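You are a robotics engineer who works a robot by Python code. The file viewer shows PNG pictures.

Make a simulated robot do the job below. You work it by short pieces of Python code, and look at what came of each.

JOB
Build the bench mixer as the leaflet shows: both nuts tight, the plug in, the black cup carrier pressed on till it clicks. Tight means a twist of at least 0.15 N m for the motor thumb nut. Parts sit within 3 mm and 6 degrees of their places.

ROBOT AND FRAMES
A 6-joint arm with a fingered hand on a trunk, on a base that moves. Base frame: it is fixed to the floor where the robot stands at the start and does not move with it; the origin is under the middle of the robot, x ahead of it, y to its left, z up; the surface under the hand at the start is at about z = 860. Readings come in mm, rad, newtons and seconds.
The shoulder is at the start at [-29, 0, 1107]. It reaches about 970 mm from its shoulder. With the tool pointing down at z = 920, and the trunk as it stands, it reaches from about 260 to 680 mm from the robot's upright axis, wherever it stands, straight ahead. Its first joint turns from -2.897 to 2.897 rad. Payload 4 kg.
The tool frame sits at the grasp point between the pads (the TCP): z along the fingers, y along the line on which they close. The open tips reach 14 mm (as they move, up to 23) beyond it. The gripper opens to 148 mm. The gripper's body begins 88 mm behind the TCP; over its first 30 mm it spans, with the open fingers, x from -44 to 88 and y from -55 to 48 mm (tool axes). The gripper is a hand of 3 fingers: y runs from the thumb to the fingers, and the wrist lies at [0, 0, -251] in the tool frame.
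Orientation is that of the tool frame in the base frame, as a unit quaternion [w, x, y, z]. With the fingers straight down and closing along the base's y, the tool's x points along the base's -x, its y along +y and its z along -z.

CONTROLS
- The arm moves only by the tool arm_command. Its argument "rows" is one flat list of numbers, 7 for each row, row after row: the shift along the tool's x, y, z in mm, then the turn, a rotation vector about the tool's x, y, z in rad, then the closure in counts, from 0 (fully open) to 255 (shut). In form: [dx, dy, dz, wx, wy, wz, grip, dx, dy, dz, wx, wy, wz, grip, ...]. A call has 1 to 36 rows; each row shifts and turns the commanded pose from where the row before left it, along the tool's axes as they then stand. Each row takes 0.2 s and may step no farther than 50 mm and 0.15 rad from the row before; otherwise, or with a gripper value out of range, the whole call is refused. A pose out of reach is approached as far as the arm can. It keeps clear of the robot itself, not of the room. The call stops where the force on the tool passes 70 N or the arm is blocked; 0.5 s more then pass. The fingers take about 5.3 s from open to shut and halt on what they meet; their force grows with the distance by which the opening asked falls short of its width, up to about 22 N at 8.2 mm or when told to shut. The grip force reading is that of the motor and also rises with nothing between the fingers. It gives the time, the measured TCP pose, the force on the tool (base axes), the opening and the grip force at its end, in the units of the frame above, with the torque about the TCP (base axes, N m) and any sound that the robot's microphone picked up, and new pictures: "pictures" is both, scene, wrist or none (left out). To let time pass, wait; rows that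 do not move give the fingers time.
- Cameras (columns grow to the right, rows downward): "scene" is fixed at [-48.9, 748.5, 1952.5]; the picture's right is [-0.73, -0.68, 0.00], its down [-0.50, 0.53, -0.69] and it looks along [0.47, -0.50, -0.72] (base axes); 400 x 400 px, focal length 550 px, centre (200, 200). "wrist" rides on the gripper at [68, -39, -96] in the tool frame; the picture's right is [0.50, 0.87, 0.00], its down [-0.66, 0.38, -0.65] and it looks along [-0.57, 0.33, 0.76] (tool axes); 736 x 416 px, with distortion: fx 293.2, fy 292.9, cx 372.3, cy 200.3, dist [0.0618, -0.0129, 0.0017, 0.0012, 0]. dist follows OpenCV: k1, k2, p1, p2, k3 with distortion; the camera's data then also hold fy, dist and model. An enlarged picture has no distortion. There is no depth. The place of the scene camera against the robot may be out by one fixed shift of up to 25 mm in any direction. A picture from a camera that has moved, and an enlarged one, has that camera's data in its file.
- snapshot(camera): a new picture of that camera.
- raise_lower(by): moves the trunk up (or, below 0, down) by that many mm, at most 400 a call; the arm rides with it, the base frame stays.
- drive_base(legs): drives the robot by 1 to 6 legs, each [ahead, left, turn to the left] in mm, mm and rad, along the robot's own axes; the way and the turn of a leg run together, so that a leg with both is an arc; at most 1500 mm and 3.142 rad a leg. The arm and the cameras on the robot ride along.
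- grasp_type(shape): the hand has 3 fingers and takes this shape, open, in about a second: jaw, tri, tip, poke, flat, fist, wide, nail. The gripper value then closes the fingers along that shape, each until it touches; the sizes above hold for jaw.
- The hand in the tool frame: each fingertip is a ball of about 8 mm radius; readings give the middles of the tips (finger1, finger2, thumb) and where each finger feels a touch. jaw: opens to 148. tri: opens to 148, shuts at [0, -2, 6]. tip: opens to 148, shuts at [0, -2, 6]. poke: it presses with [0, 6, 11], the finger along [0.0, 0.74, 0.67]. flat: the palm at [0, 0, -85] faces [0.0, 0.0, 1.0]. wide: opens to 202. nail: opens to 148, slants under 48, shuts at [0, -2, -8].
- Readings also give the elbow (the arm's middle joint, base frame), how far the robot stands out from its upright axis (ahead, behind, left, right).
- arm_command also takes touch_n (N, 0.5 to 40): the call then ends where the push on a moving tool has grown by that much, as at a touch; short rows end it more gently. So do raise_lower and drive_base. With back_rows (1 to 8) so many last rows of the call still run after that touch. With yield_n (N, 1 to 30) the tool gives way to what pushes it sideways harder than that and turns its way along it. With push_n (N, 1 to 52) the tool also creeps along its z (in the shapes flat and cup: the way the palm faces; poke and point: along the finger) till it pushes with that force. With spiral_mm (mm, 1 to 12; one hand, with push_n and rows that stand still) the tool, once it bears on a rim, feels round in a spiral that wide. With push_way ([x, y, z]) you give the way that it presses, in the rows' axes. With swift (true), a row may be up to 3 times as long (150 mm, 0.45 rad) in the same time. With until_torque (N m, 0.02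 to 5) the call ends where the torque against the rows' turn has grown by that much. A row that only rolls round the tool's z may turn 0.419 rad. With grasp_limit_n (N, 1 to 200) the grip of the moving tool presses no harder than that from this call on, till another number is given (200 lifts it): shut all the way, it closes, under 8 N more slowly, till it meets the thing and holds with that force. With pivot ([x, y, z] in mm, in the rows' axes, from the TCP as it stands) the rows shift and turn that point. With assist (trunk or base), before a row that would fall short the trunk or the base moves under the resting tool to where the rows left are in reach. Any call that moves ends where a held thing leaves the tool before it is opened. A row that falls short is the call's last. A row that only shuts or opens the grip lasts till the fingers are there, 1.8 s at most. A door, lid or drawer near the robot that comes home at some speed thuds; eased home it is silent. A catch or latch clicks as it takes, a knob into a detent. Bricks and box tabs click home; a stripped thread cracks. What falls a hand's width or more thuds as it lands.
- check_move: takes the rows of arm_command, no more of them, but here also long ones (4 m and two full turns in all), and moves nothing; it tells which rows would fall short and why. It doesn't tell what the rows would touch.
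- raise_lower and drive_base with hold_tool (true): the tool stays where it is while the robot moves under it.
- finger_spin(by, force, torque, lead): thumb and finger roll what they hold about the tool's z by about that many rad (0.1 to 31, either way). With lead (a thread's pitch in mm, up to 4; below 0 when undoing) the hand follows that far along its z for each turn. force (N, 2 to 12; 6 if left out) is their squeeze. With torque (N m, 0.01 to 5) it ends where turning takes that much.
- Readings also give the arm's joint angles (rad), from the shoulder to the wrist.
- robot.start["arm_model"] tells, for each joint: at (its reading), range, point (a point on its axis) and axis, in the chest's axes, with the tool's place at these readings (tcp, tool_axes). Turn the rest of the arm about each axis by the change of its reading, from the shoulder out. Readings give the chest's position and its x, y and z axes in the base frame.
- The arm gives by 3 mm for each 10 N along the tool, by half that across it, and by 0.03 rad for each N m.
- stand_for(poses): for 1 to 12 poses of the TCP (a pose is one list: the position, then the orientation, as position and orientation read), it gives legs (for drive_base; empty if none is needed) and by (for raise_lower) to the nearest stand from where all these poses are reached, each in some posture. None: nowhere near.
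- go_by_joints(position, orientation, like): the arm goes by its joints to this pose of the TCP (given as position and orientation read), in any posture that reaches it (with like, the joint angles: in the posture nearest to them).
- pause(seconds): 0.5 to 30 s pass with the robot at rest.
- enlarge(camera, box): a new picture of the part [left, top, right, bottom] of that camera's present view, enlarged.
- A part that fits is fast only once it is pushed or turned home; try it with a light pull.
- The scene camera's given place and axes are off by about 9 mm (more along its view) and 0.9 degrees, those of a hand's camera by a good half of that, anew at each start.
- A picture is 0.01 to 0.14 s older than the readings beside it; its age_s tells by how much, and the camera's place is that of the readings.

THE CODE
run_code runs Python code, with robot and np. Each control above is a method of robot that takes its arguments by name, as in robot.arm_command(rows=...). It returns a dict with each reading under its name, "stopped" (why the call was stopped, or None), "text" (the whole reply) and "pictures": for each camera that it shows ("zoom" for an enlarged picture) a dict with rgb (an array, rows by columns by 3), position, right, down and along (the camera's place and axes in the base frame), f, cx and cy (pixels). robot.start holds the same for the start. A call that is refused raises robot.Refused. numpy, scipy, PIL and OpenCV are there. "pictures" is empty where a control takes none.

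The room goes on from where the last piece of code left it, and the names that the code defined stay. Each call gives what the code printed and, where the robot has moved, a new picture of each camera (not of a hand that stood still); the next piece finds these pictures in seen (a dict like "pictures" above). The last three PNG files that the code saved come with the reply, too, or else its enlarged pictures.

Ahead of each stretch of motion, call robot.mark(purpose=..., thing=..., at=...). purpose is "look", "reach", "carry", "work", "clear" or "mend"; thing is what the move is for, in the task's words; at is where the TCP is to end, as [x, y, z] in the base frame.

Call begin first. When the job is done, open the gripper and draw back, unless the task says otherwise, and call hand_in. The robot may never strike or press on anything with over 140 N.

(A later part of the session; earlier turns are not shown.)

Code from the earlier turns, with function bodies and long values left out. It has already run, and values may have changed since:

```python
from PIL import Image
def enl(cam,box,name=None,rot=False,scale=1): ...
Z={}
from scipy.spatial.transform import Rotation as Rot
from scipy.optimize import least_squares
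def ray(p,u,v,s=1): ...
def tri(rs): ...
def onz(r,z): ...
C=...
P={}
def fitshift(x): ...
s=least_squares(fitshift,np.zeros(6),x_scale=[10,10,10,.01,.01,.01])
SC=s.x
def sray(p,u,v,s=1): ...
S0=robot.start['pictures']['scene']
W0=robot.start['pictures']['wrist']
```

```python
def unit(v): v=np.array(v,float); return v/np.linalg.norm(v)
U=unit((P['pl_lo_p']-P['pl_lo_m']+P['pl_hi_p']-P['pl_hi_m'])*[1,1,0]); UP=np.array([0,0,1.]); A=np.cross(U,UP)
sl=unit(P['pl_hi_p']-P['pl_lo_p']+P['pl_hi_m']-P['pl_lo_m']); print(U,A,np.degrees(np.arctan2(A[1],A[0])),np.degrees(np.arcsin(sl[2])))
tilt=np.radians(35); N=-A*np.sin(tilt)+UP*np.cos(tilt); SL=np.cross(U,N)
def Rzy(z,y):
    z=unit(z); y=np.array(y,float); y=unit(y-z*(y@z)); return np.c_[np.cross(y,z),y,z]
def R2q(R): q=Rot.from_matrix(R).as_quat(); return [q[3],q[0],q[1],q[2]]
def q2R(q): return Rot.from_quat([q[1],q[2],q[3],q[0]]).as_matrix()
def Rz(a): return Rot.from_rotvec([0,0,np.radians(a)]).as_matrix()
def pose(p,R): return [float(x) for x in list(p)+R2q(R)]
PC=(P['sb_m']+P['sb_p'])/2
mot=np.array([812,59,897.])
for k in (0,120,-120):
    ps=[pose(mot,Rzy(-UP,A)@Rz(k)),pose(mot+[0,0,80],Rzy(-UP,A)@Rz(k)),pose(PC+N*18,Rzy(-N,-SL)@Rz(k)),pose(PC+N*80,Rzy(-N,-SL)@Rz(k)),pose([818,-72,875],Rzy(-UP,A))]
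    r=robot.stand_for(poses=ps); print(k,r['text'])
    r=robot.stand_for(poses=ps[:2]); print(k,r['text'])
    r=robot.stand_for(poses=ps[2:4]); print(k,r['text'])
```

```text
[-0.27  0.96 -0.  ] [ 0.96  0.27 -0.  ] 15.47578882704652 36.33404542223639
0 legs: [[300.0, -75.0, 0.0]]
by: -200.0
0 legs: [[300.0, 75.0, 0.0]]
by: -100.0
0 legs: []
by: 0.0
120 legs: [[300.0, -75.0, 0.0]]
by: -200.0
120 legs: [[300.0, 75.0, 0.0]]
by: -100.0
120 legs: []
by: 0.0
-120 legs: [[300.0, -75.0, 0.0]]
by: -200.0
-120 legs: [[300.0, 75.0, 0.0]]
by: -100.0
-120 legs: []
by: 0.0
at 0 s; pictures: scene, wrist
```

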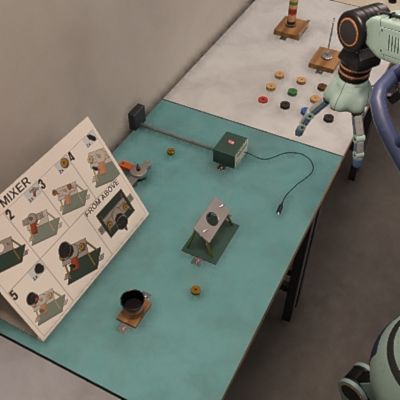

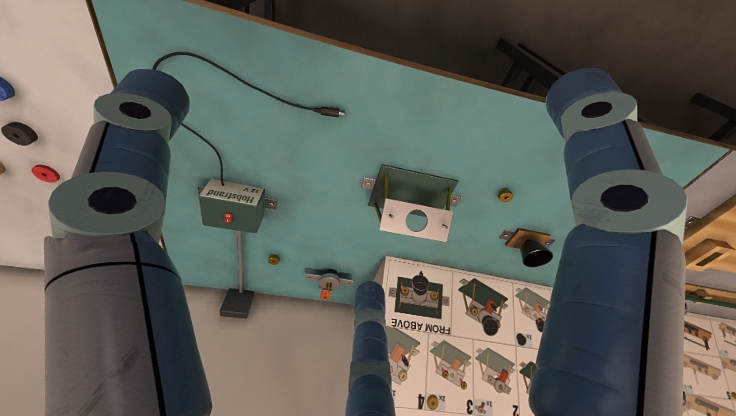

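```python
AM=robot.start['arm_model']
LAST=robot.start
def fk_chest(q,pts=False):
    T=np.eye(4); out=[]
    for i in range(7):
        ax=np.array(AM['axis'][i]); 
        p=np.array(AM['point'][i])
        out.append(T[:3,:3]@p+T[:3,3])
        if np.linalg.norm(ax)<.5: continue
        R=Rot.from_rotvec(unit(ax)*(q[i]-AM['at'][i])).as_matrix()
        Ti=np.eye(4);Ti[:3,:3]=R;Ti[:3,3]=p-R@p
        T=T@Ti
    pos=T[:3,:3]@np.array(AM['tcp'])+T[:3,3]; R=T[:3,:3]@np.array(AM['tool_axes']).T
    return (pos,R,np.array(out)) if pts else (pos,R)
def chest(r=None):
    r=r or LAST
    return np.array(r['chest position']),np.array(r['chest axes']).T
def fk(q,ch=None):
    cp,cR=ch or chest(); p,R,o=fk_chest(q,True); return cp+cR@p,cR@R,cp+o@cR.T
print(fk(robot.start['joint angles']))
idx=[0,1,3,4,5,6]
def ik(p,R,q0,ch=None):
    def f(x):
        q=np.zeros(7);q[idx]=x
        pp,RR,_=fk(q,ch)
        return np.r_[(pp-p)/200,Rot.from_matrix(RR.T@R).as_rotvec()]
    s=least_squares(f,np.array(q0)[idx]); q=np.zeros(7);q[idx]=s.x
    return q,np.linalg.norm(s.fun)*200
def cur(r=None):
    r=r or LAST
    return np.array(r['position'],float),q2R(r['orientation'])
def row(p0,R0,p1,R1,g): return [float(x) for x in list(R0.T@(p1-p0))+list(Rot.from_matrix(R0.T@R1).as_rotvec())+[g]]
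p0,R0=cur()
for d in (0,50,100,130,160,200):
    r=robot.check_move(rows=row(p0,R0,mot-A*d,Rzy(-UP,A),0)); print(d,r['text'])
    print(ik(mot-A*d,Rzy(-UP,A),[0,0.8,0,1,0,1,0]))
enl('scene',[270,180,400,400],'a.png',False,2)
enl('wrist',[330,0,736,200],'b.png',False,1.5)
```

```text
(array([ 327.83, -105.18, 1179.77]), array([[-1.,  0.,  0.],
       [ 0.,  1.,  0.],
       [-0.,  0., -1.]]), array([[ -55.07,    0.6 ,  942.11],
       [ -30.23,    0.6 , 1107.75],
       [ -30.96,    6.59, 1219.9 ],
       [   3.36,    8.35, 1482.51],
       [ 113.91,  -29.07, 1490.74],
       [ 327.8 , -105.3 , 1430.43],
       [ 327.82, -105.24, 1360.46]]))
0 would fall short: row 1 (row 1: the arm is stretched; short by 150.0 mm and 0.349 rad; no clear posture reaches the last pose from here; it does with the base 200.0 mm ahead and 0.0 to the left; with assist the robot looks for a place from which the rows are in reach)
fingertips at the last pose, as now bent (base frame): [[831.0, 138.0, 892.0], [869.0, 1.0, 892.0], [731.0, 37.0, 892.0]]
(array([-0.07,  1.28,  0.  ,  0.21, -0.01,  1.21, -0.2 ]), np.float64(76.04594405280069))
50 would fall short: row 1 (row 1: the arm is stretched; short by 90.0 mm and 0.227 rad; no clear posture reaches the last pose from here; it does with the base 200.0 mm ahead and 0.0 to the left; it does with the tool turned by [0.14, -0.506, 0.0] rad about the base axes; with assist the robot looks for a place from which the rows are in reach)
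fingertips at the last pose, as now bent (base frame): [[783.0, 124.0, 892.0], [821.0, -12.0, 892.0], [683.0, 23.0, 892.0]]
(array([-0.06,  1.27,  0.  ,  0.21, -0.01,  1.33, -0.21]), np.float64(45.200957135599474))
100 would fall short: row 1 (row 1: the arm is stretched; short by 27.0 mm and 0.07 rad; the last pose is in reach with the trunk moved by 50.0 mm; with assist the robot looks for a place from which the rows are in reach)
fingertips at the last pose, as now bent (base frame): [[735.0, 111.0, 892.0], [772.0, -26.0, 892.0], [635.0, 10.0, 892.0]]
(array([-0.04,  1.27,  0.  ,  0.21, -0.01,  1.46, -0.23]), np.float64(14.759671620351348))
130 every row is in reach
fingertips at the last pose, as now bent (base frame): [[706.0, 103.0, 892.0], [744.0, -34.0, 892.0], [606.0, 2.0, 892.0]]
(array([-0.03,  1.15,  0.  ,  0.46, -0.01,  1.39, -0.24]), np.float64(6.789091121304844e-08))
160 every row is in reach
fingertips at the last pose, as now bent (base frame): [[677.0, 95.0, 892.0], [715.0, -42.0, 891.0], [577.0, -6.0, 891.0]]
(array([-0.02,  0.97,  0.  ,  0.83, -0.  ,  1.2 , -0.25]), np.float64(2.3259118066319795e-10))
200 every row is in reach
fingertips at the last pose, as now bent (base frame): [[638.0, 84.0, 892.0], [676.0, -52.0, 891.0], [539.0, -17.0, 891.0]]
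(array([-0.01,  0.82,  0.  ,  1.12, -0.  ,  1.05, -0.26]), np.float64(3.988684704204014e-12))
at 0 s; pictures: scene, wrist, a.png, b.png
```

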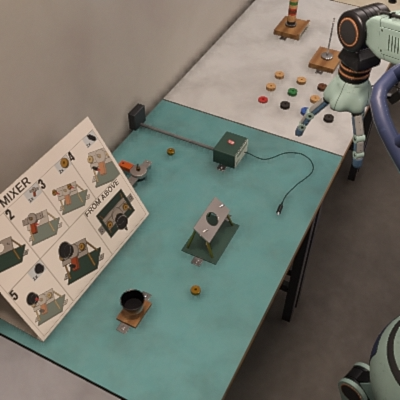

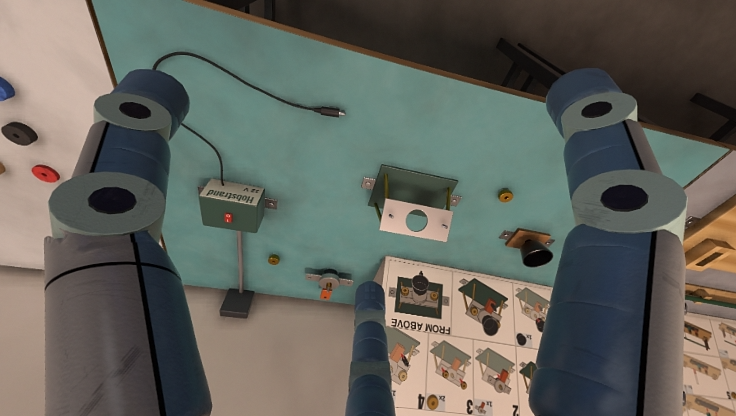

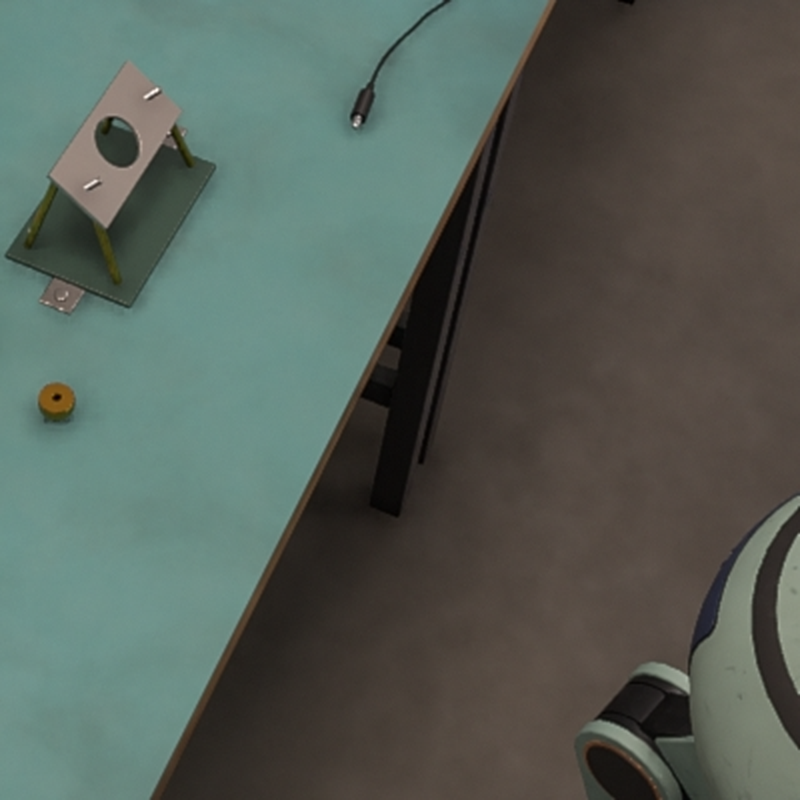

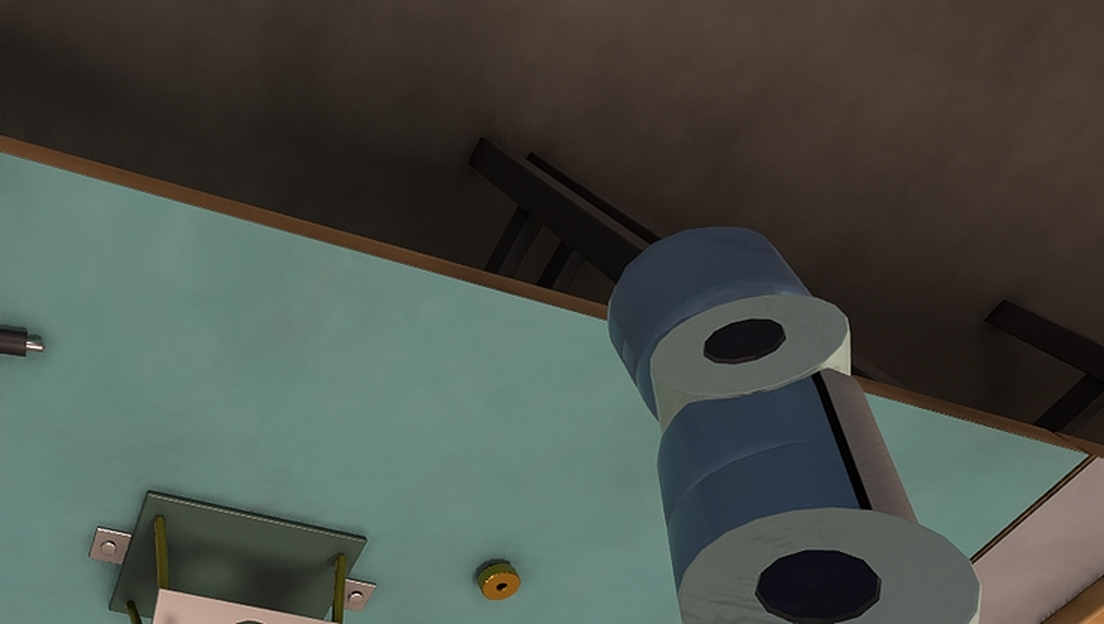

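```python
for (u,v) in [(366,365),(399,318),(339,380),(355,360),(286,321)]:
    r=sray(S0,u,v); print((u,v),[onz(r,z).round() for z in (0,200,400,600,800,1000)])
p0,R0=cur()
for x in (250,200,150,120,90,60,30):
    Rb=Rzy([-1,0,-0.5],[0,1,0])
    rows=row(p0,R0,np.array([350,0,850.]),Rb,255)+row(np.array([350,0,850.]),Rb,np.array([x,0,850.]),Rb,255)
    print(x,robot.check_move(rows=rows)['text'])
```

```text
(366, 365) [array([ 150., -387.,    0.]), array([ 127., -269.,  200.]), array([ 105., -151.,  400.]), array([ 82., -32., 600.]), array([ 60.,  86., 800.]), array([  38.,  204., 1000.])]
(399, 318) [array([ 159., -654.,    0.]), array([ 136., -508.,  200.]), array([ 112., -362.,  400.]), array([  89., -217.,  600.]), array([ 65., -71., 800.]), array([  42.,   75., 1000.])]
(339, 380) [array([ 192., -268.,    0.]), array([ 165., -162.,  200.]), array([138., -56., 400.]), array([111.,  50., 600.]), array([ 84., 156., 800.]), array([  58.,  261., 1000.])]
(355, 360) [array([ 191., -377.,    0.]), array([ 164., -260.,  200.]), array([ 138., -142.,  400.]), array([111., -25., 600.]), array([ 84.,  92., 800.]), array([  57.,  209., 1000.])]
(286, 321) [array([ 485., -336.,    0.]), array([ 427., -223.,  200.]), array([ 370., -110.,  400.]), array([313.,   2., 600.]), array([256., 115., 800.]), array([ 199.,  228., 1000.])]
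250 every row is in reach
fingertips at the last pose, as now bent (base frame): [[211.0, 40.0, 911.0], [275.0, 41.0, 784.0], [243.0, -82.0, 848.0]]
200 every row is in reach
fingertips at the last pose, as now bent (base frame): [[161.0, 41.0, 911.0], [225.0, 41.0, 784.0], [193.0, -82.0, 848.0]]
150 every row is in reach
fingertips at the last pose, as now bent (base frame): [[111.0, 41.0, 911.0], [175.0, 41.0, 784.0], [143.0, -82.0, 848.0]]
120 every row is in reach
fingertips at the last pose, as now bent (base frame): [[81.0, 41.0, 911.0], [145.0, 41.0, 784.0], [113.0, -82.0, 848.0]]
90 every row is in reach
fingertips at the last pose, as now bent (base frame): [[51.0, 41.0, 911.0], [115.0, 41.0, 784.0], [83.0, -82.0, 848.0]]
60 every row is in reach
fingertips at the last pose, as now bent (base frame): [[21.0, 41.0, 911.0], [85.0, 41.0, 784.0], [53.0, -82.0, 848.0]]
30 would fall short: row 2 (row 2: the arm would meet the robot's body; short by 31.0 mm and 0.0 rad; no clear posture reaches the last pose from here; it does with the base -71.0 mm ahead and 71.0 to the left; with assist the robot looks for a place from which the rows are in reach)
fingertips at the last pose, as now bent (base frame): [[-9.0, 41.0, 911.0], [55.0, 41.0, 784.0], [23.0, -82.0, 848.0]]
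at 0 s; pictures: scene, wrist
```

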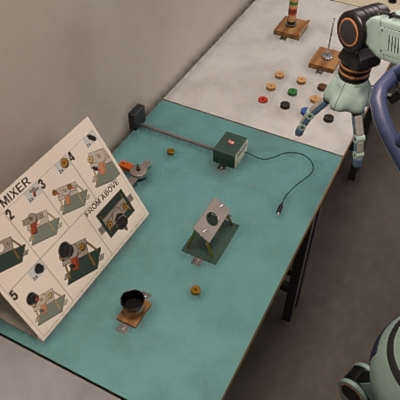

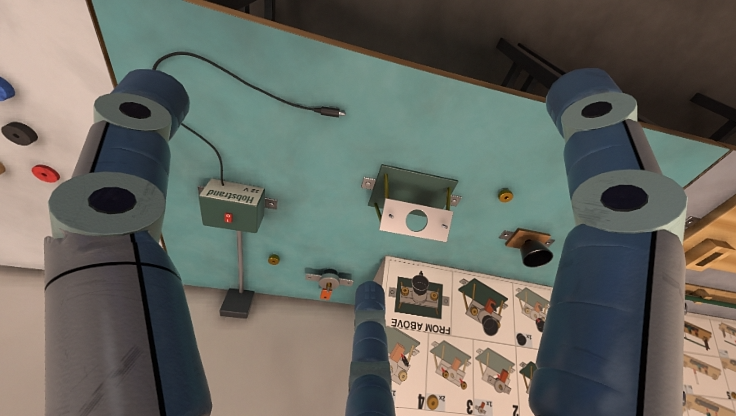

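```python
import re
def probe(y,z,x0=380,x1=-120):
    p0,R0=cur()
    Rb=Rzy([-1,0,-0.9],[0,1,0])
    a=np.array([x0,y,z],float);b=np.array([x1,y,z],float)
    t=robot.check_move(rows=row(p0,R0,a,Rb,255)+row(a,Rb,b,Rb,255))['text']
    m=re.search(r'row 2: ([^;]*); short by ([\d.]+)',t)
    return (round(x1+float(m.group(2))),m.group(1)[-12:]) if m else t[:40]
for z in (700,800,900,1000):
    print(z,[probe(y,z) for y in (-250,-120,0,120,250,340)])
for d in (0,50,100,150):
    sh=-A*d
    ps=[pose(mot+sh,Rzy(-UP,A)),pose(PC+N*18+sh,Rzy(-N,-SL)),pose(np.array([818,-72,875])+sh,Rzy(-UP,A))]
    print(d,robot.stand_for(poses=ps)['text'])
```

```text
700 ['every row is in reach\nfingertips at the ', (96, "robot's body"), (114, "robot's body"), (33, "robot's body"), 'every row is in reach\nfingertips at the ', 'every row is in reach\nfingertips at the ']
800 ['every row is in reach\nfingertips at the ', (108, "robot's body"), (120, "robot's body"), (83, "robot's body"), (-24, "robot's body"), 'every row is in reach\nfingertips at the ']
900 [(-94, 'he shoulder)'), (35, 'he shoulder)'), (76, "robot's body"), (41, 'he shoulder)'), (-53, "robot's body"), 'every row is in reach\nfingertips at the ']
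1000 [(-107, 'he shoulder)'), (30, 'he shoulder)'), (80, "robot's body"), (39, "robot's body"), (-52, "robot's body"), (-86, "robot's body")]
0 legs: [[300.0, -75.0, 0.0]]
by: -200.0
50 legs: [[300.0, -75.0, 0.0], [0.0, 0.0, 0.262]]
by: -200.0
100 legs: [[225.0, -75.0, 0.0]]
by: -200.0
150 legs: [[150.0, -75.0, 0.0]]
by: -200.0
at 0 s; pictures: scene, wrist
```

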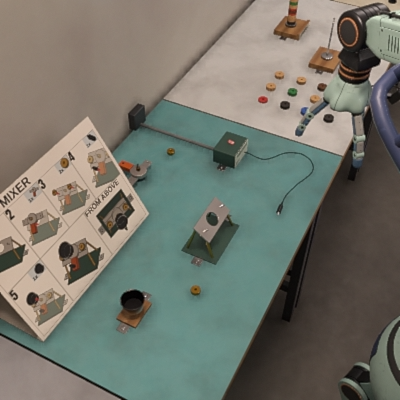

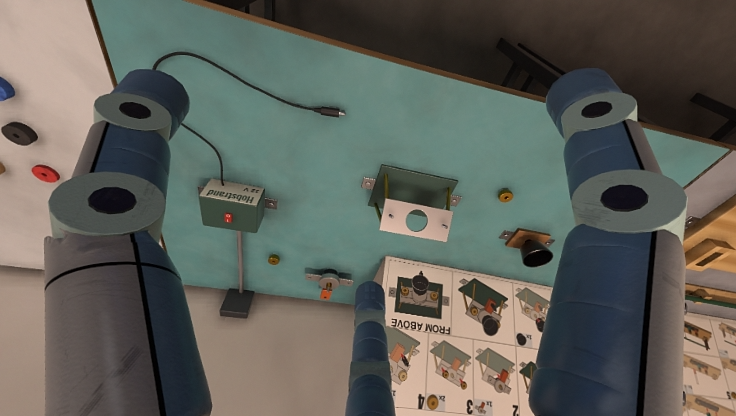

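```python
for u in (230,270,300,335):
    r=sray(S0,u,399); print(u,[onz(r,z).round() for z in (0,200,400,600)])
def au(p): return np.array([A@p,U@p,p[2]])
def xyz(a,u,z): return A*a+U*u+UP*z
cp0,cR0=chest(robot.start)
def chest_at(a,u,h,dz=0):
    return xyz(a,u,dz)+Rz(h)@(cp0+[2.4,.3,0]),Rz(h)@cR0
nut2=tri([ray(Z['w_cup'],469,123,1.6),sray(S0,195.7,290)])[0];print('nut2',nut2,au(nut2))
for k in ('nut1','shaft','cuptop','plugtip','plugend'): print(k,au(P[k]))
print('PC',au(PC))
sock=PC-SL*50+N*16
keys={'mot':(mot,Rzy(-UP,A)),'motup':(mot+[0,0,90]-A*30,Rzy(-UP,A)),'nut1':(P['nut1'],Rzy(-UP,A)),
'place':(PC+N*18,Rzy(-N,-SL)),'placeup':(PC+N*70,Rzy(-N,-SL)),'m':(PC-U*45+N*15,Rzy(-N,U)),'mup':(PC-U*45+N*60,Rzy(-N,U)),'p':(PC+U*45+N*15,Rzy(-N,U)),
'nut2':(nut2,Rzy(-UP,U)),'plug':(np.array([450,-107,868.]),Rzy(-UP,A)),'plugin':(sock+N*14,Rzy(U,SL)),'cup':(P['cuptop'],Rzy(-UP,U)),'cupup':(PC+N*110,Rzy(-N,U))}
def evalstand(a,u,h):
    ch=chest_at(a,u,h);print('stand',a,u,h)
    for k,(p,R) in keys.items():
        best=None
        for q7 in (-2,0,2):
            q,e=ik(p,R,[-.3,0.3,0,1.7,0,1,q7],ch)
            if e<.1: break
        print('  ',k,q,round(e,1))
evalstand(150,-230,15.5);evalstand(150,-280,15.5)
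```

```text
230 [array([440.,  60.,   0.]), array([388., 131., 200.]), array([335., 203., 400.]), array([282., 275., 600.])]
270 [array([334., -38.,   0.]), array([293.,  44., 200.]), array([251., 126., 400.]), array([209., 208., 600.])]
300 [array([ 255., -111.,    0.]), array([222., -22., 200.]), array([188.,  68., 400.]), array([155., 157., 600.])]
335 [array([ 162., -196.,    0.]), array([139., -98., 200.]), array([115.,   0., 400.]), array([ 91.,  99., 600.])]
nut2 [436.68 230.92 873.03] [482.47 106.03 873.03]
nut1 [ 769.49 -287.39  876.4 ]
shaft [ 798.48 -159.63  914.3 ]
cuptop [580.35 214.73 911.71]
plugtip [ 402.01 -200.79  867.05]
plugend [ 407.47 -246.23  867.55]
PC [520.62 -55.74 935.94]
stand 150 -230 15.5
   mot [-0.1   0.93  0.    0.9  -0.02  1.16  0.11] 0.0
   motup [-0.11  0.73  0.    1.04 -0.02  1.23  0.12] 0.0
   nut1 [ 0.09  0.86  0.    1.12  0.02  1.02 -0.1 ] 0.0
   place [-0.64  0.14  0.    2.49 -1.87  0.44 -0.75] 0.0
   placeup [-0.72 -0.03  0.    2.53 -1.53  0.47 -1.06] 0.0
   m [-0.5   0.1   0.    2.56  1.04 -0.39 -2.2 ] 0.0
   mup [-0.56 -0.07  0.    2.6   1.4  -0.38 -2.53] 0.0
   p [-0.75  0.2   0.    2.4   1.44 -0.49 -2.4 ] 0.0
   nut2 [-0.76  0.55  0.    1.86 -0.17  0.63 -0.68] 0.0
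   plug [-0.02  0.21  0.    2.55 -0.01  0.24  0.03] 0.0
   plugin [ 0.21  0.85  0.    2.21  1.36  1.59 -2.26] 0.0
   cup [-0.78  0.81  0.    1.18 -0.12  1.04 -0.73] 0.0
   cupup [-0.79 -0.16  0.    2.54  1.86 -0.54 -2.84] 0.0
stand 150 -280 15.5
   mot [-0.18  0.96  0.    0.85 -0.03  1.19  0.19] 0.0
   motup [-0.19  0.75  0.    0.99 -0.03  1.25  0.2 ] 0.0
   nut1 [ 0.01  0.85  0.    1.14  0.    1.01 -0.01] 0.0
   place [-0.76  0.2   0.    2.39 -1.67  0.5  -0.85] 0.0
   placeup [-0.84  0.05  0.    2.43 -1.41  0.55 -1.07] 0.0
   m [-0.65  0.15  0.    2.48  1.28 -0.45 -2.32] 0.0
   mup [-0.71  0.01  0.    2.52  1.56 -0.47 -2.57] 0.0
   p [-0.85  0.27  0.    2.29  1.6  -0.54 -2.49] 0.0
   nut2 [-0.83  0.62  0.    1.72 -0.17  0.71 -0.62] 0.0
   plug [-0.2   0.21  0.    2.54 -0.12  0.25  0.31] 0.0
   plugin [ 0.08  0.85  0.    2.24  1.5   1.58 -2.27] 0.0
   cup [-0.84  0.94  0.    0.94 -0.12  1.16 -0.69] 0.0
   cupup [-0.92 -0.06  0.    2.44  1.91 -0.62 -2.79] 0.0
at 0 s; pictures: none, as the robot has not moved
```

```python
def show(r,keys=None):
    global LAST
    LAST=r
    print(r['text'])
    return r
th=np.radians(15.5); tgt=xyz(140,-300,0)[:2]-np.array([-2.4,-.3])
V=np.array([[np.sin(th),-(1-np.cos(th))],[1-np.cos(th),np.sin(th)]])/th
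leg=np.linalg.solve(V,tgt);print(leg)
robot.mark(purpose='reach',thing='motor',at=[812,59,897])
r=show(robot.drive_base(legs=[[float(leg[0]),float(leg[1]),float(th)]]))
```

```text
[ 182.03 -279.33]
time_s: 7.3
position: [551.3, -256.7, 1179.0]
orientation: [0.0, -0.128, 0.992, 0.0]
wrist_force: [-0.5, -0.3, -0.5]
torque: [-0.01, 0.03, 0.0]
gripper_width: 148.0
grasp_force: 0.0
shape: jaw
fingertips: [[70.9, 41.0, 6.2], [-70.9, 41.3, 6.2], [-0.6, -82.4, 6.3]]
joint angles: [0.333, -0.164, 0.0, 1.854, 0.051, 1.311, -1.913]
elbow: [207.1, -228.4, 1480.9]
trunk travel left (down, up): [-258.0, 59.0]
robot x, y, heading: [205.2, -239.6, 0.252]
stands out: [412.0, 289.0, 349.0, 260.0]
chest position: [148.6, -251.0, 1110.7]
chest axes: [[0.9571, 0.2488, -0.1483], [-0.2516, 0.9678, 0.0], [0.1435, 0.0373, 0.9889]]
stops so far: 1
stopped in leg 1: the robot was blocked (the scanner: something stands in the base's way); the commanded pose is now the measured one
at 7 s; pictures: scene, wrist
```

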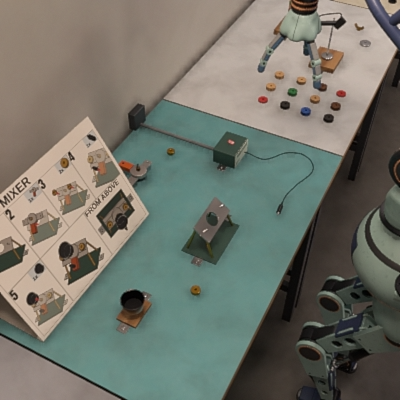

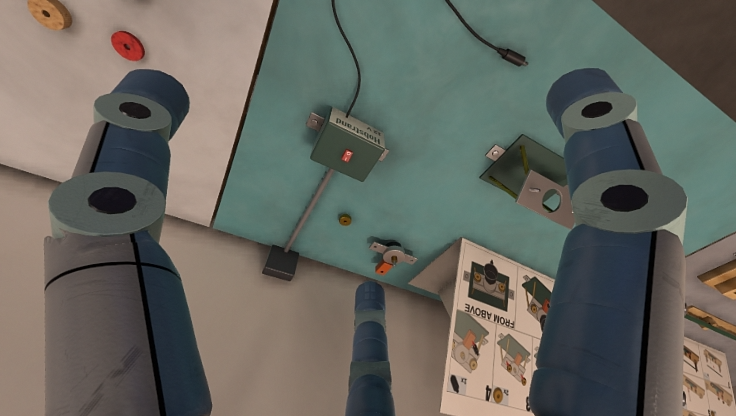

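```python
Z['v1_motor']=enl('wrist',[325,205,435,285],'a.png',False,1.6)
Z['v1_stand']=enl('wrist',[465,128,585,228],'b.png',False,1.6)
Z['v1_box']=enl('wrist',[295,100,405,190],'c.png',False,1.6)
```

```text
at 7 s; pictures: a.png, b.png, c.png
```

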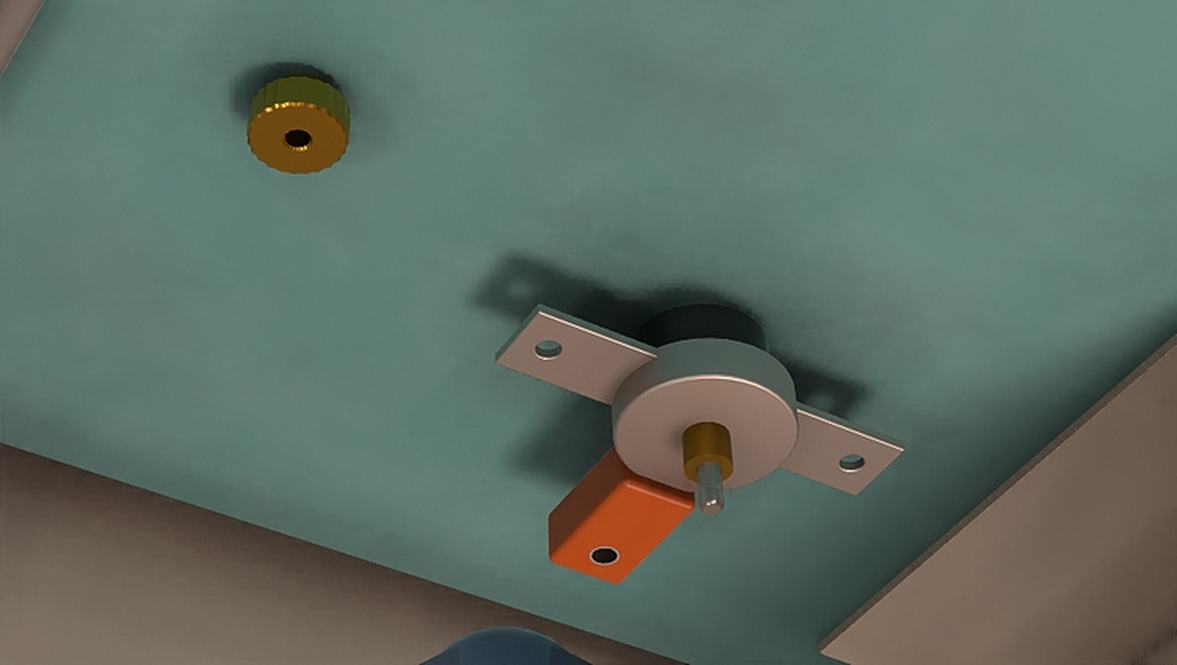

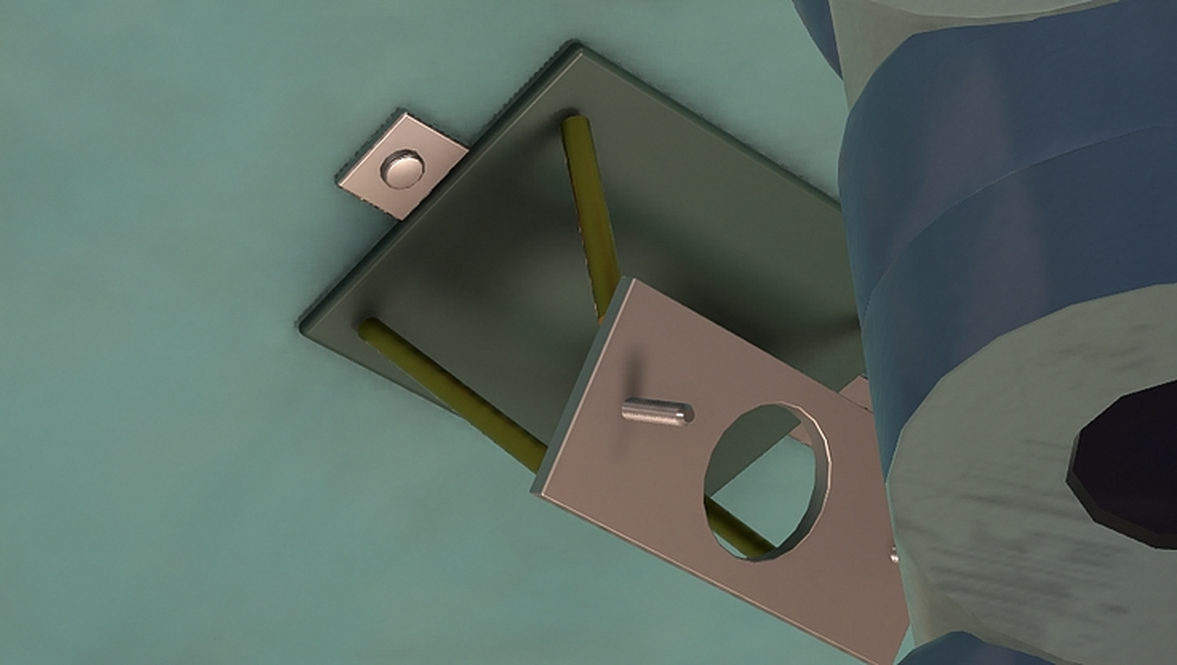

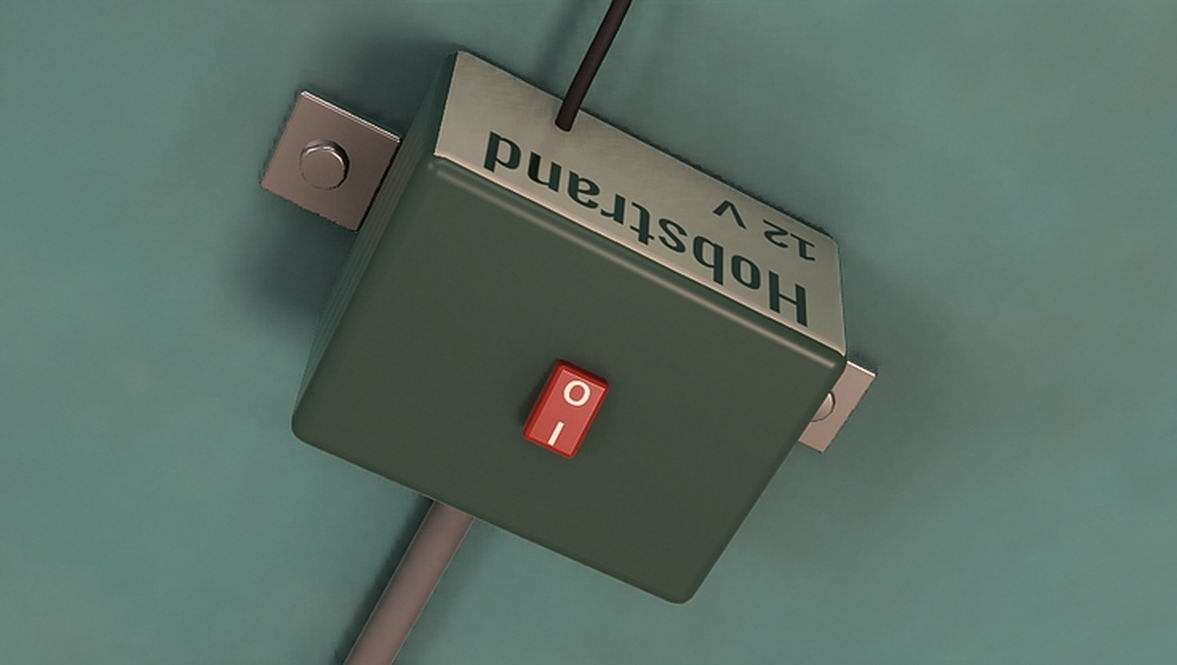

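```python
OBS=[]
for k,(a,u,v,b,u2,v2) in C.items():
    if k in('plugtip','plugend','cuptop'): w=4
    elif k.startswith('sb'): w=2
    else: w=1
    OBS+= [(k,a,u/1.6,v/1.6,w),(k,b,u2/2,v2/2,w)]
def add(key,s=1.6,w=1,**pts):
    for k,(u,v) in pts.items(): OBS.append((k,key,u/s,v/s,w))
add('v1_motor',nut1=(298,139),hole_m=(548,349),hole_p=(852,462),shaft=(712,508),sock=(604,555),ear1=(539,310),ear2=(496,359),ear3=(904,448),ear4=(857,495))
add('w_motor',ear3=(983,371),ear4=(963,424))
add('v1_stand',pl_lo_m=(634,279),pl_hi_m=(541,495),tip_m=(689,414),screw_m=(403,171),tab3=(406,112),tab4=(338,184))
add('v1_stand',w=2,sb_m=(627,408))
add('w_stand',screw_m=(261,206),tab3=(234,157),tab4=(214,228))
add('v1_box',boxO=(577,392),boxI=(556,433),btab1=(877,374),btab2=(822,452))
add('w_box',boxI=(495,444),btab1=(853,293),btab2=(849,364))
add('s_box',s=2,boxI=(396,298),btab1=(329,641),btab2=(245,613))
def camcorr(p,x,scene=False,vx=None):
    Rc=np.c_[p['right'],p['down'],p['along']]; o=np.array(p['position'],float)
    if scene: return o+x[:3],Rot.from_rotvec(x[3:6]).as_matrix()@Rc
    o=o+Rc@x[:3]; Rc=Rc@Rot.from_rotvec(x[3:6]).as_matrix()
    if vx is not None: o=o+vx[:3]; Rc=Rot.from_rotvec(vx[3:]).as_matrix()@Rc
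    return o,Rc
HE=np.zeros(6); VX={}
EXTRA=[]
def BA(verbose=True):
    global HE,SC
    names=sorted({o[0] for o in OBS}); views=sorted({o[1].split('_')[0] for o in OBS if not o[1].startswith('s')})
    for n in names:
        if n not in P: P[n]=tri([ray(Z[o[1]],o[2],o[3]) for o in OBS if o[0]==n])[0]
    x0=np.r_[SC,HE,np.zeros(6*len(views)),np.concatenate([P[n] for n in names])]
    def f(x):
        vx={v:x[12+6*i:18+6*i] for i,v in enumerate(views)}
        pts={n:x[12+6*len(views)+3*i:][:3] for i,n in enumerate(names)}
        cams={k:(camcorr(Z[k],x[:6],True) if k.startswith('s') else camcorr(Z[k],x[6:12],False,vx[k.split('_')[0]])) for k in {o[1] for o in OBS}}
        res=[]
        for n,k,u,v,w in OBS:
            o,Rc=cams[k];c=Rc.T@(pts[n]-o);p=Z[k]
            res+=[(c[0]/c[2]*p['f']+p['cx']-u)/w,(c[1]/c[2]*p['f']+p['cy']-v)/w]
        pri=[x[:3]/18,x[3:6]/.012,x[6:9]/3.5,x[9:12]/.006]+[np.r_[vx[v][:3]/.25,vx[v][3:]/.001] for v in views]
        return np.concatenate([res]+pri+[np.atleast_1d(e(pts,x)) for e in EXTRA])
    s=least_squares(f,x0,x_scale='jac');x=s.x
    SC=x[:6];HE=x[6:12]
    cov=np.linalg.inv(s.jac.T@s.jac);sd=np.sqrt(np.diag(cov))
    for i,v in enumerate(views): VX[v]=x[12+6*i:18+6*i]
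    for i,n in enumerate(names):
        j=12+6*len(views)+3*i;P[n]=x[j:j+3]
        if verbose is True or (verbose and n in verbose): print(n,P[n],'au',au(P[n]),'sd',sd[j:j+3])
    print('cost',s.cost,'SC',SC[:3],SC[3:]*57.3,'HE',HE[:3],HE[3:]*57.3,'sd',sd[6:9],sd[9:12]*57.3)
    print({v:np.r_[VX[v][:3],VX[v][3:]*57.3].round(2).tolist() for v in views})
    r=s.fun[:2*len(OBS)].reshape(-1,2)
    for o,e in zip(OBS,r):
        if np.hypot(*e)>2: print('big',o,e)
BA()
```

```text
boxI [ 682.97 -175.29  919.49] au [ 611.44 -351.17  919.49] sd [2.94 3.34 4.39]
boxO [ 674.3  -177.63  917.35] au [ 602.46 -351.11  917.35] sd [2.96 3.35 4.37]
boxscrew [ 664.73 -121.58  868.38] au [ 608.19 -294.54  868.38] sd [3.04 3.34 4.56]
btab1 [ 650.56 -115.23  865.5 ] au [ 596.23 -284.64  865.5 ] sd [2.99 3.31 4.48]
btab2 [ 673.02 -108.93  865.64] au [ 619.56 -284.56  865.64] sd [2.96 3.29 4.55]
cupscrew_m [509.88 317.92 868.68] au [576.22 170.34 868.68] sd [2.83 2.69 4.96]
cupscrew_p [484.52 408.32 868.87] au [575.91 264.23 868.87] sd [2.85 2.78 5.15]
cuptop [496.41 363.51 916.17] au [575.41 217.87 916.17] sd [3.06 2.94 5.2 ]
ear1 [808.91   8.89 884.92] au [ 781.95 -207.27  884.92] sd [2.83 2.93 4.94]
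ear2 [829.31  14.34 885.24] au [ 803.07 -207.46  885.24] sd [2.84 2.92 5.  ]
ear3 [781.33 112.77 885.46] au [783.1  -99.8  885.46] sd [2.87 2.79 5.09]
ear4 [801.86 118.55 885.7 ] au [804.42 -99.71 885.7 ] sd [2.9  2.79 5.16]
hole_m [817.07  20.01 885.67] au [ 792.79 -198.73  885.67] sd [2.83 2.91 4.97]
hole_p [793.71 106.74 886.11] au [ 793.41 -108.91  886.11] sd [2.77 2.73 5.04]
nut1 [811.25 -66.56 878.32] au [ 764.08 -280.61  878.32] sd [2.89 3.13 4.9 ]
pl_hi_m [547.75  38.1  953.47] au [ 538.06 -109.44  953.47] sd [2.84 2.81 4.2 ]
pl_hi_p [516.48 149.18 953.9 ] au [537.56   5.96 953.9 ] sd [2.8  2.62 4.37]
pl_lo_m [507.85  27.06 923.3 ] au [ 496.65 -109.43  923.3 ] sd [2.95 2.92 4.2 ]
pl_lo_p [476.66 137.86 923.57] au [496.16   5.68 923.57] sd [2.89 2.73 4.37]
plugend [ 454.31 -124.75  870.15] au [ 404.55 -241.45  870.15] sd [3.56 3.54 4.94]
plugtip [437.4  -82.71 869.97] au [ 399.47 -196.42  869.97] sd [3.47 3.45 4.81]
sb_m [524.53  44.67 938.22] au [517.43 -96.91 938.22] sd [2.92 2.89 4.27]
sb_p [500.02 131.36 938.85] au [516.95  -6.83 938.85] sd [2.94 2.76 4.43]
screw_m [534.5    9.52 868.48] au [ 517.66 -133.44  868.48] sd [3.06 3.06 4.41]
screw_p [490.02 166.79 869.62] au [516.76  29.99 869.62] sd [2.93 2.8  4.59]
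shaft [805.21  63.35 916.39] au [ 792.92 -153.8   916.39] sd [2.76 2.75 4.9 ]
sock [852.58  75.95 899.52] au [ 841.94 -154.3   899.52] sd [2.82 2.77 5.11]
tab1 [476.06 172.66 866.63] au [504.88  39.37 866.63] sd [2.95 2.81 4.59]
tab2 [498.09 179.4  866.89] au [527.9   39.99 866.89] sd [2.92 2.78 4.63]
tab3 [525.74  -3.14 866.68] au [ 505.84 -143.31  866.68] sd [3.09 3.1  4.38]
tab4 [547.88   3.36 866.29] au [ 528.91 -142.95  866.29] sd [3.05 3.07 4.43]
tip_m [515.03  42.25 951.24] au [507.63 -96.71 951.24] sd [2.88 2.83 4.17]
tip_p [490.89 128.71 951.61] au [507.43  -6.94 951.61] sd [2.85 2.68 4.3 ]
cost 11.312480062717139 SC [-14.11  -1.25 -25.22] [ 0.21  0.01 -0.34] HE [ 0.75  0.41 -0.9 ] [0.04 0.48 0.12] sd [3.11 3.44 3.39] [0.27 0.19 0.19]
{'v1': [-0.01, -0.02, 0.04, 0.02, 0.01, -0.04], 'w': [0.01, 0.02, -0.04, -0.01, 0.01, 0.05]}
at 7 s; pictures: none, as the robot has not moved
```

```python
def cam(key):
    p=Z[key] if isinstance(key,str) else key
    if isinstance(key,str) and key.startswith('s'): return camcorr(p,SC,True)
    return camcorr(p,HE,False,VX.get(key.split('_')[0]) if isinstance(key,str) else None)
def cray(key,u,v,s=1.6):
    o,Rc=cam(key);p=Z[key]; return o,unit(Rc@[(u/s-p['cx'])/p['f'],(v/s-p['cy'])/p['f'],1])
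def proj(key,X,s=1.6):
    o,Rc=cam(key);p=Z[key];c=(np.array(X)-o)@Rc
    return np.stack([c[...,0]/c[...,2]*p['f']+p['cx'],c[...,1]/c[...,2]*p['f']+p['cy']],-1)*s
Z['s_0']=S0
print(au(onz(cray('v1_motor',820,652),864)),au(onz(cray('v1_motor',1177,337),864)))
o,d=cray('s_0',263,350,3); print('apex',au(o+d*((-52-U@o)/(U@d))))
MC=(P['hole_m']+P['hole_p'])/2
for n,(u,v) in dict(top=(705,434),boss=(709,463)).items(): print(n,tri([cray('v1_motor',u,v),(MC,UP)]))
zt=tri([cray('v1_motor',705,434),(MC,UP)])[0][2]
print([np.linalg.norm((onz(cray('v1_motor',u,v),zt)-MC)[:2]) for u,v in [(613,440),(798,425),(705,377)]])
print([au(onz(cray('v1_motor',u,v),899.5))-au(MC) for u,v in [(628,484),(694,508),(621,585),(550,561)]])
from scipy.interpolate import CubicSpline, PchipInterpolator
from scipy.spatial.transform import Slerp
def g_of(w): return float(np.clip(255*(1-w/148),0,255))
G=0.
def rows_from(ps,Rs,gs):
    rows=[]
    for i in range(1,len(ps)): rows+=row(ps[i-1],Rs[i-1],ps[i],Rs[i],gs[i])
    return rows
def plan(wps,vmax=36,wmax=0.11,start=None,nmin=2):
    """smooth path through (p,R,g) waypoints; eased at both ends"""
    p0,R0=start or cur()
    ps=[p0]+[np.array(w[0],float) for w in wps];Rs=[R0]+[w[1] for w in wps];gs=[G]+[w[2] for w in wps]
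    t=[0]
    for i in range(1,len(ps)):
        t.append(t[-1]+max(np.linalg.norm(ps[i]-ps[i-1])/vmax,Rot.from_matrix(Rs[i-1].T@Rs[i]).magnitude()/wmax,1e-3))
    t=np.array(t); sp=PchipInterpolator(t,np.array([au(p) for p in ps])); sl=Slerp(t,Rot.from_matrix(np.array(Rs)))
    n=max(nmin,int(np.ceil(t[-1]+1.6)))
    w=np.minimum(1,np.minimum(np.arange(n)+.8,n-np.arange(n)-.2)/2.3); s=np.r_[0,np.cumsum(w)];s=np.clip(s/s[-1]*t[-1],0,t[-1])
    return [xyz(*x) for x in sp(s)],list(sl(s).as_matrix()),list(np.interp(s,t,gs))
def simq(ps,Rs,every=3):
    q=np.array(LAST['joint angles'])
    for i,(p,R) in enumerate(zip(ps,Rs)):
        q,e=ik(p,R,q)
        if i%every==0 or i==len(ps)-1: print(i,au(p).round(),q,round(e,1))
def dry(wps,**k):
    ps,Rs,gs=plan(wps,**k);rows=rows_from(ps,Rs,gs);a=np.array(rows).reshape(-1,7)
    print(len(a),'rows; max',np.linalg.norm(a[:,:3],axis=1).max(),np.linalg.norm(a[:,3:6],axis=1).max());simq(ps,Rs)
    print(robot.check_move(rows=rows[:36*7])['text'])
def brief(r):
    global LAST
    LAST=r
    skip=('elbow','trunk travel','robot x','stands out','chest','shape')
    print('\n'.join(l for l in r['text'].split('\n') if not l.startswith(skip)));print('au',au(np.array(r['position'])))
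    return r
def go(wps,vmax=36,wmax=0.11,nmin=2,tail=0,**k):
    global G
    ps,Rs,gs=plan(wps,vmax,wmax,nmin=nmin);rows=rows_from(ps,Rs,gs)+[0,0,0,0,0,0,gs[-1]]*tail
    r=robot.arm_command(rows=rows,**k);G=gs[-1]
    return brief(r)
U=unit((P['pl_lo_p']-P['pl_lo_m']+P['pl_hi_p']-P['pl_hi_m'])*[1,1,0]); A=np.cross(U,UP);N=-A*np.sin(tilt)+UP*np.cos(tilt); SL=np.cross(U,N)
Um=unit((P['hole_p']-P['hole_m'])*[1,1,0]);Am=np.cross(Um,UP)
Rm=Rzy(-UP,Am)
wps=[(np.r_[MC[:2],1010]-U*22-A*15,Rm,g_of(75)),(np.r_[MC[:2],950],Rm,g_of(58))]
dry(wps)
enl('scene',[250,0,370,110],'a.png',False,2)
```

```text
[894.56 -48.16 864.  ] [732.99 -46.51 864.  ]
apex [ 846.07  -52.   1129.1 ]
top (array([805.44,  63.34, 894.32]), [0.06413379502193209, 0.06413379502210914])
boss (array([805.28,  63.47, 903.21]), [0.14068110535594536, 0.14068110535570574])
[np.float64(22.896045954152076), np.float64(22.84469588789908), np.float64(21.79718013751242)]
[array([ 20.6 , -10.2 ,  13.61]), array([20.99,  9.37, 13.61]), array([57.94, 10.06, 13.61]), array([ 57.74, -11.31,  13.61])]
18 rows; max 35.80520380220603 0.10853422150960229
0 [ 461. -396. 1179.] [ 0.33 -0.16  0.    1.85  0.05  1.31 -1.92] 0.0
3 [ 530. -359. 1174.] [ 0.18 -0.01  0.    1.68  0.03  1.33 -1.53] 0.0
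6 [ 613. -311. 1153.] [ 0.04  0.2   0.    1.45  0.01  1.34 -1.06] 0.0
9 [ 681. -265. 1118.] [-0.05  0.41  0.    1.22 -0.01  1.36 -0.64] 0.0
12 [ 735. -223. 1071.] [-0.12  0.62  0.    1.   -0.02  1.38 -0.24] 0.0
15 [ 774. -183. 1016.] [-0.18  0.82  0.    0.77 -0.03  1.4   0.14] 0.0
18 [ 792. -157.  950.] [-0.21  0.97  0.    0.66 -0.03  1.36  0.2 ] 0.0
every row is in reach
fingertips at the last pose, as now bent (base frame): [[827.0, 142.0, 944.0], [864.0, 4.0, 944.0], [727.0, 41.0, 944.0]]
at 7 s; pictures: scene, wrist, a.png
```

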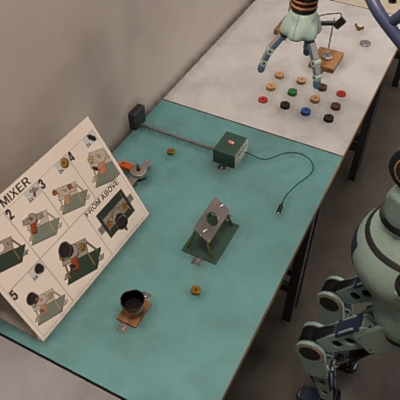

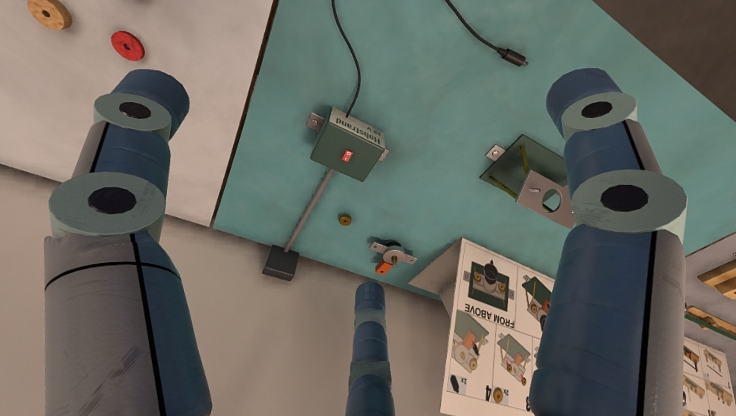

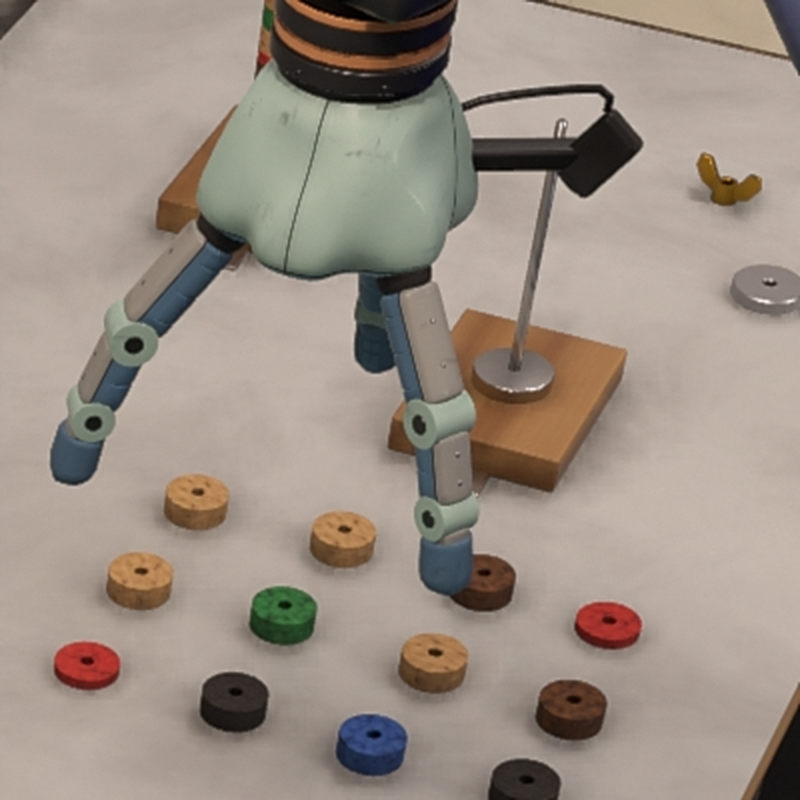

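```python
robot.mark(purpose='reach',thing='motor',at=[float(MC[0]),float(MC[1]),898])
r=go(wps)
```

```text
time_s: 11.4
position: [805.8, 63.7, 950.0]
orientation: [0.002, 0.61, 0.793, 0.001]
wrist_force: [-0.1, 0.3, -0.7]
torque: [0.0, -0.02, 0.01]
gripper_width: 55.6
grasp_force: 0.1
fingertips: [[30.8, 17.9, 6.2], [-31.3, 16.6, 6.0], [0.1, -36.7, 6.5]]
joint angles: [-0.208, 0.972, 0.0, 0.667, -0.035, 1.354, 0.209]
joints allow a turn about the tool's z of: [2.793, -3.142]
stops so far: 1
au [ 792.92 -157.02  950.  ]
at 11 s; pictures: scene, wrist
```

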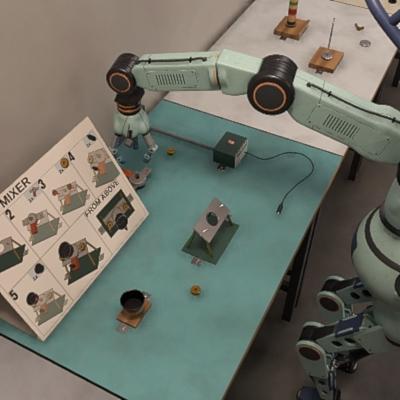

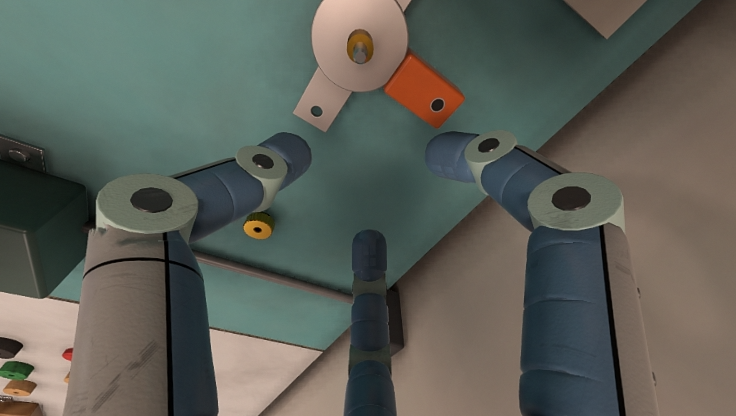

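```python
Z['v2_motor']=enl('wrist',[255,0,495,140],'a.png',False,1.6)
Z['v2_tips']=enl('wrist',[225,115,515,280],'b.png',False,1.6)
Z['v2_box']=enl('wrist',[0,125,100,190],'c.png',False,1.6)
RD={'v2':LAST}
```

```text
at 12 s; pictures: a.png, b.png, c.png
```

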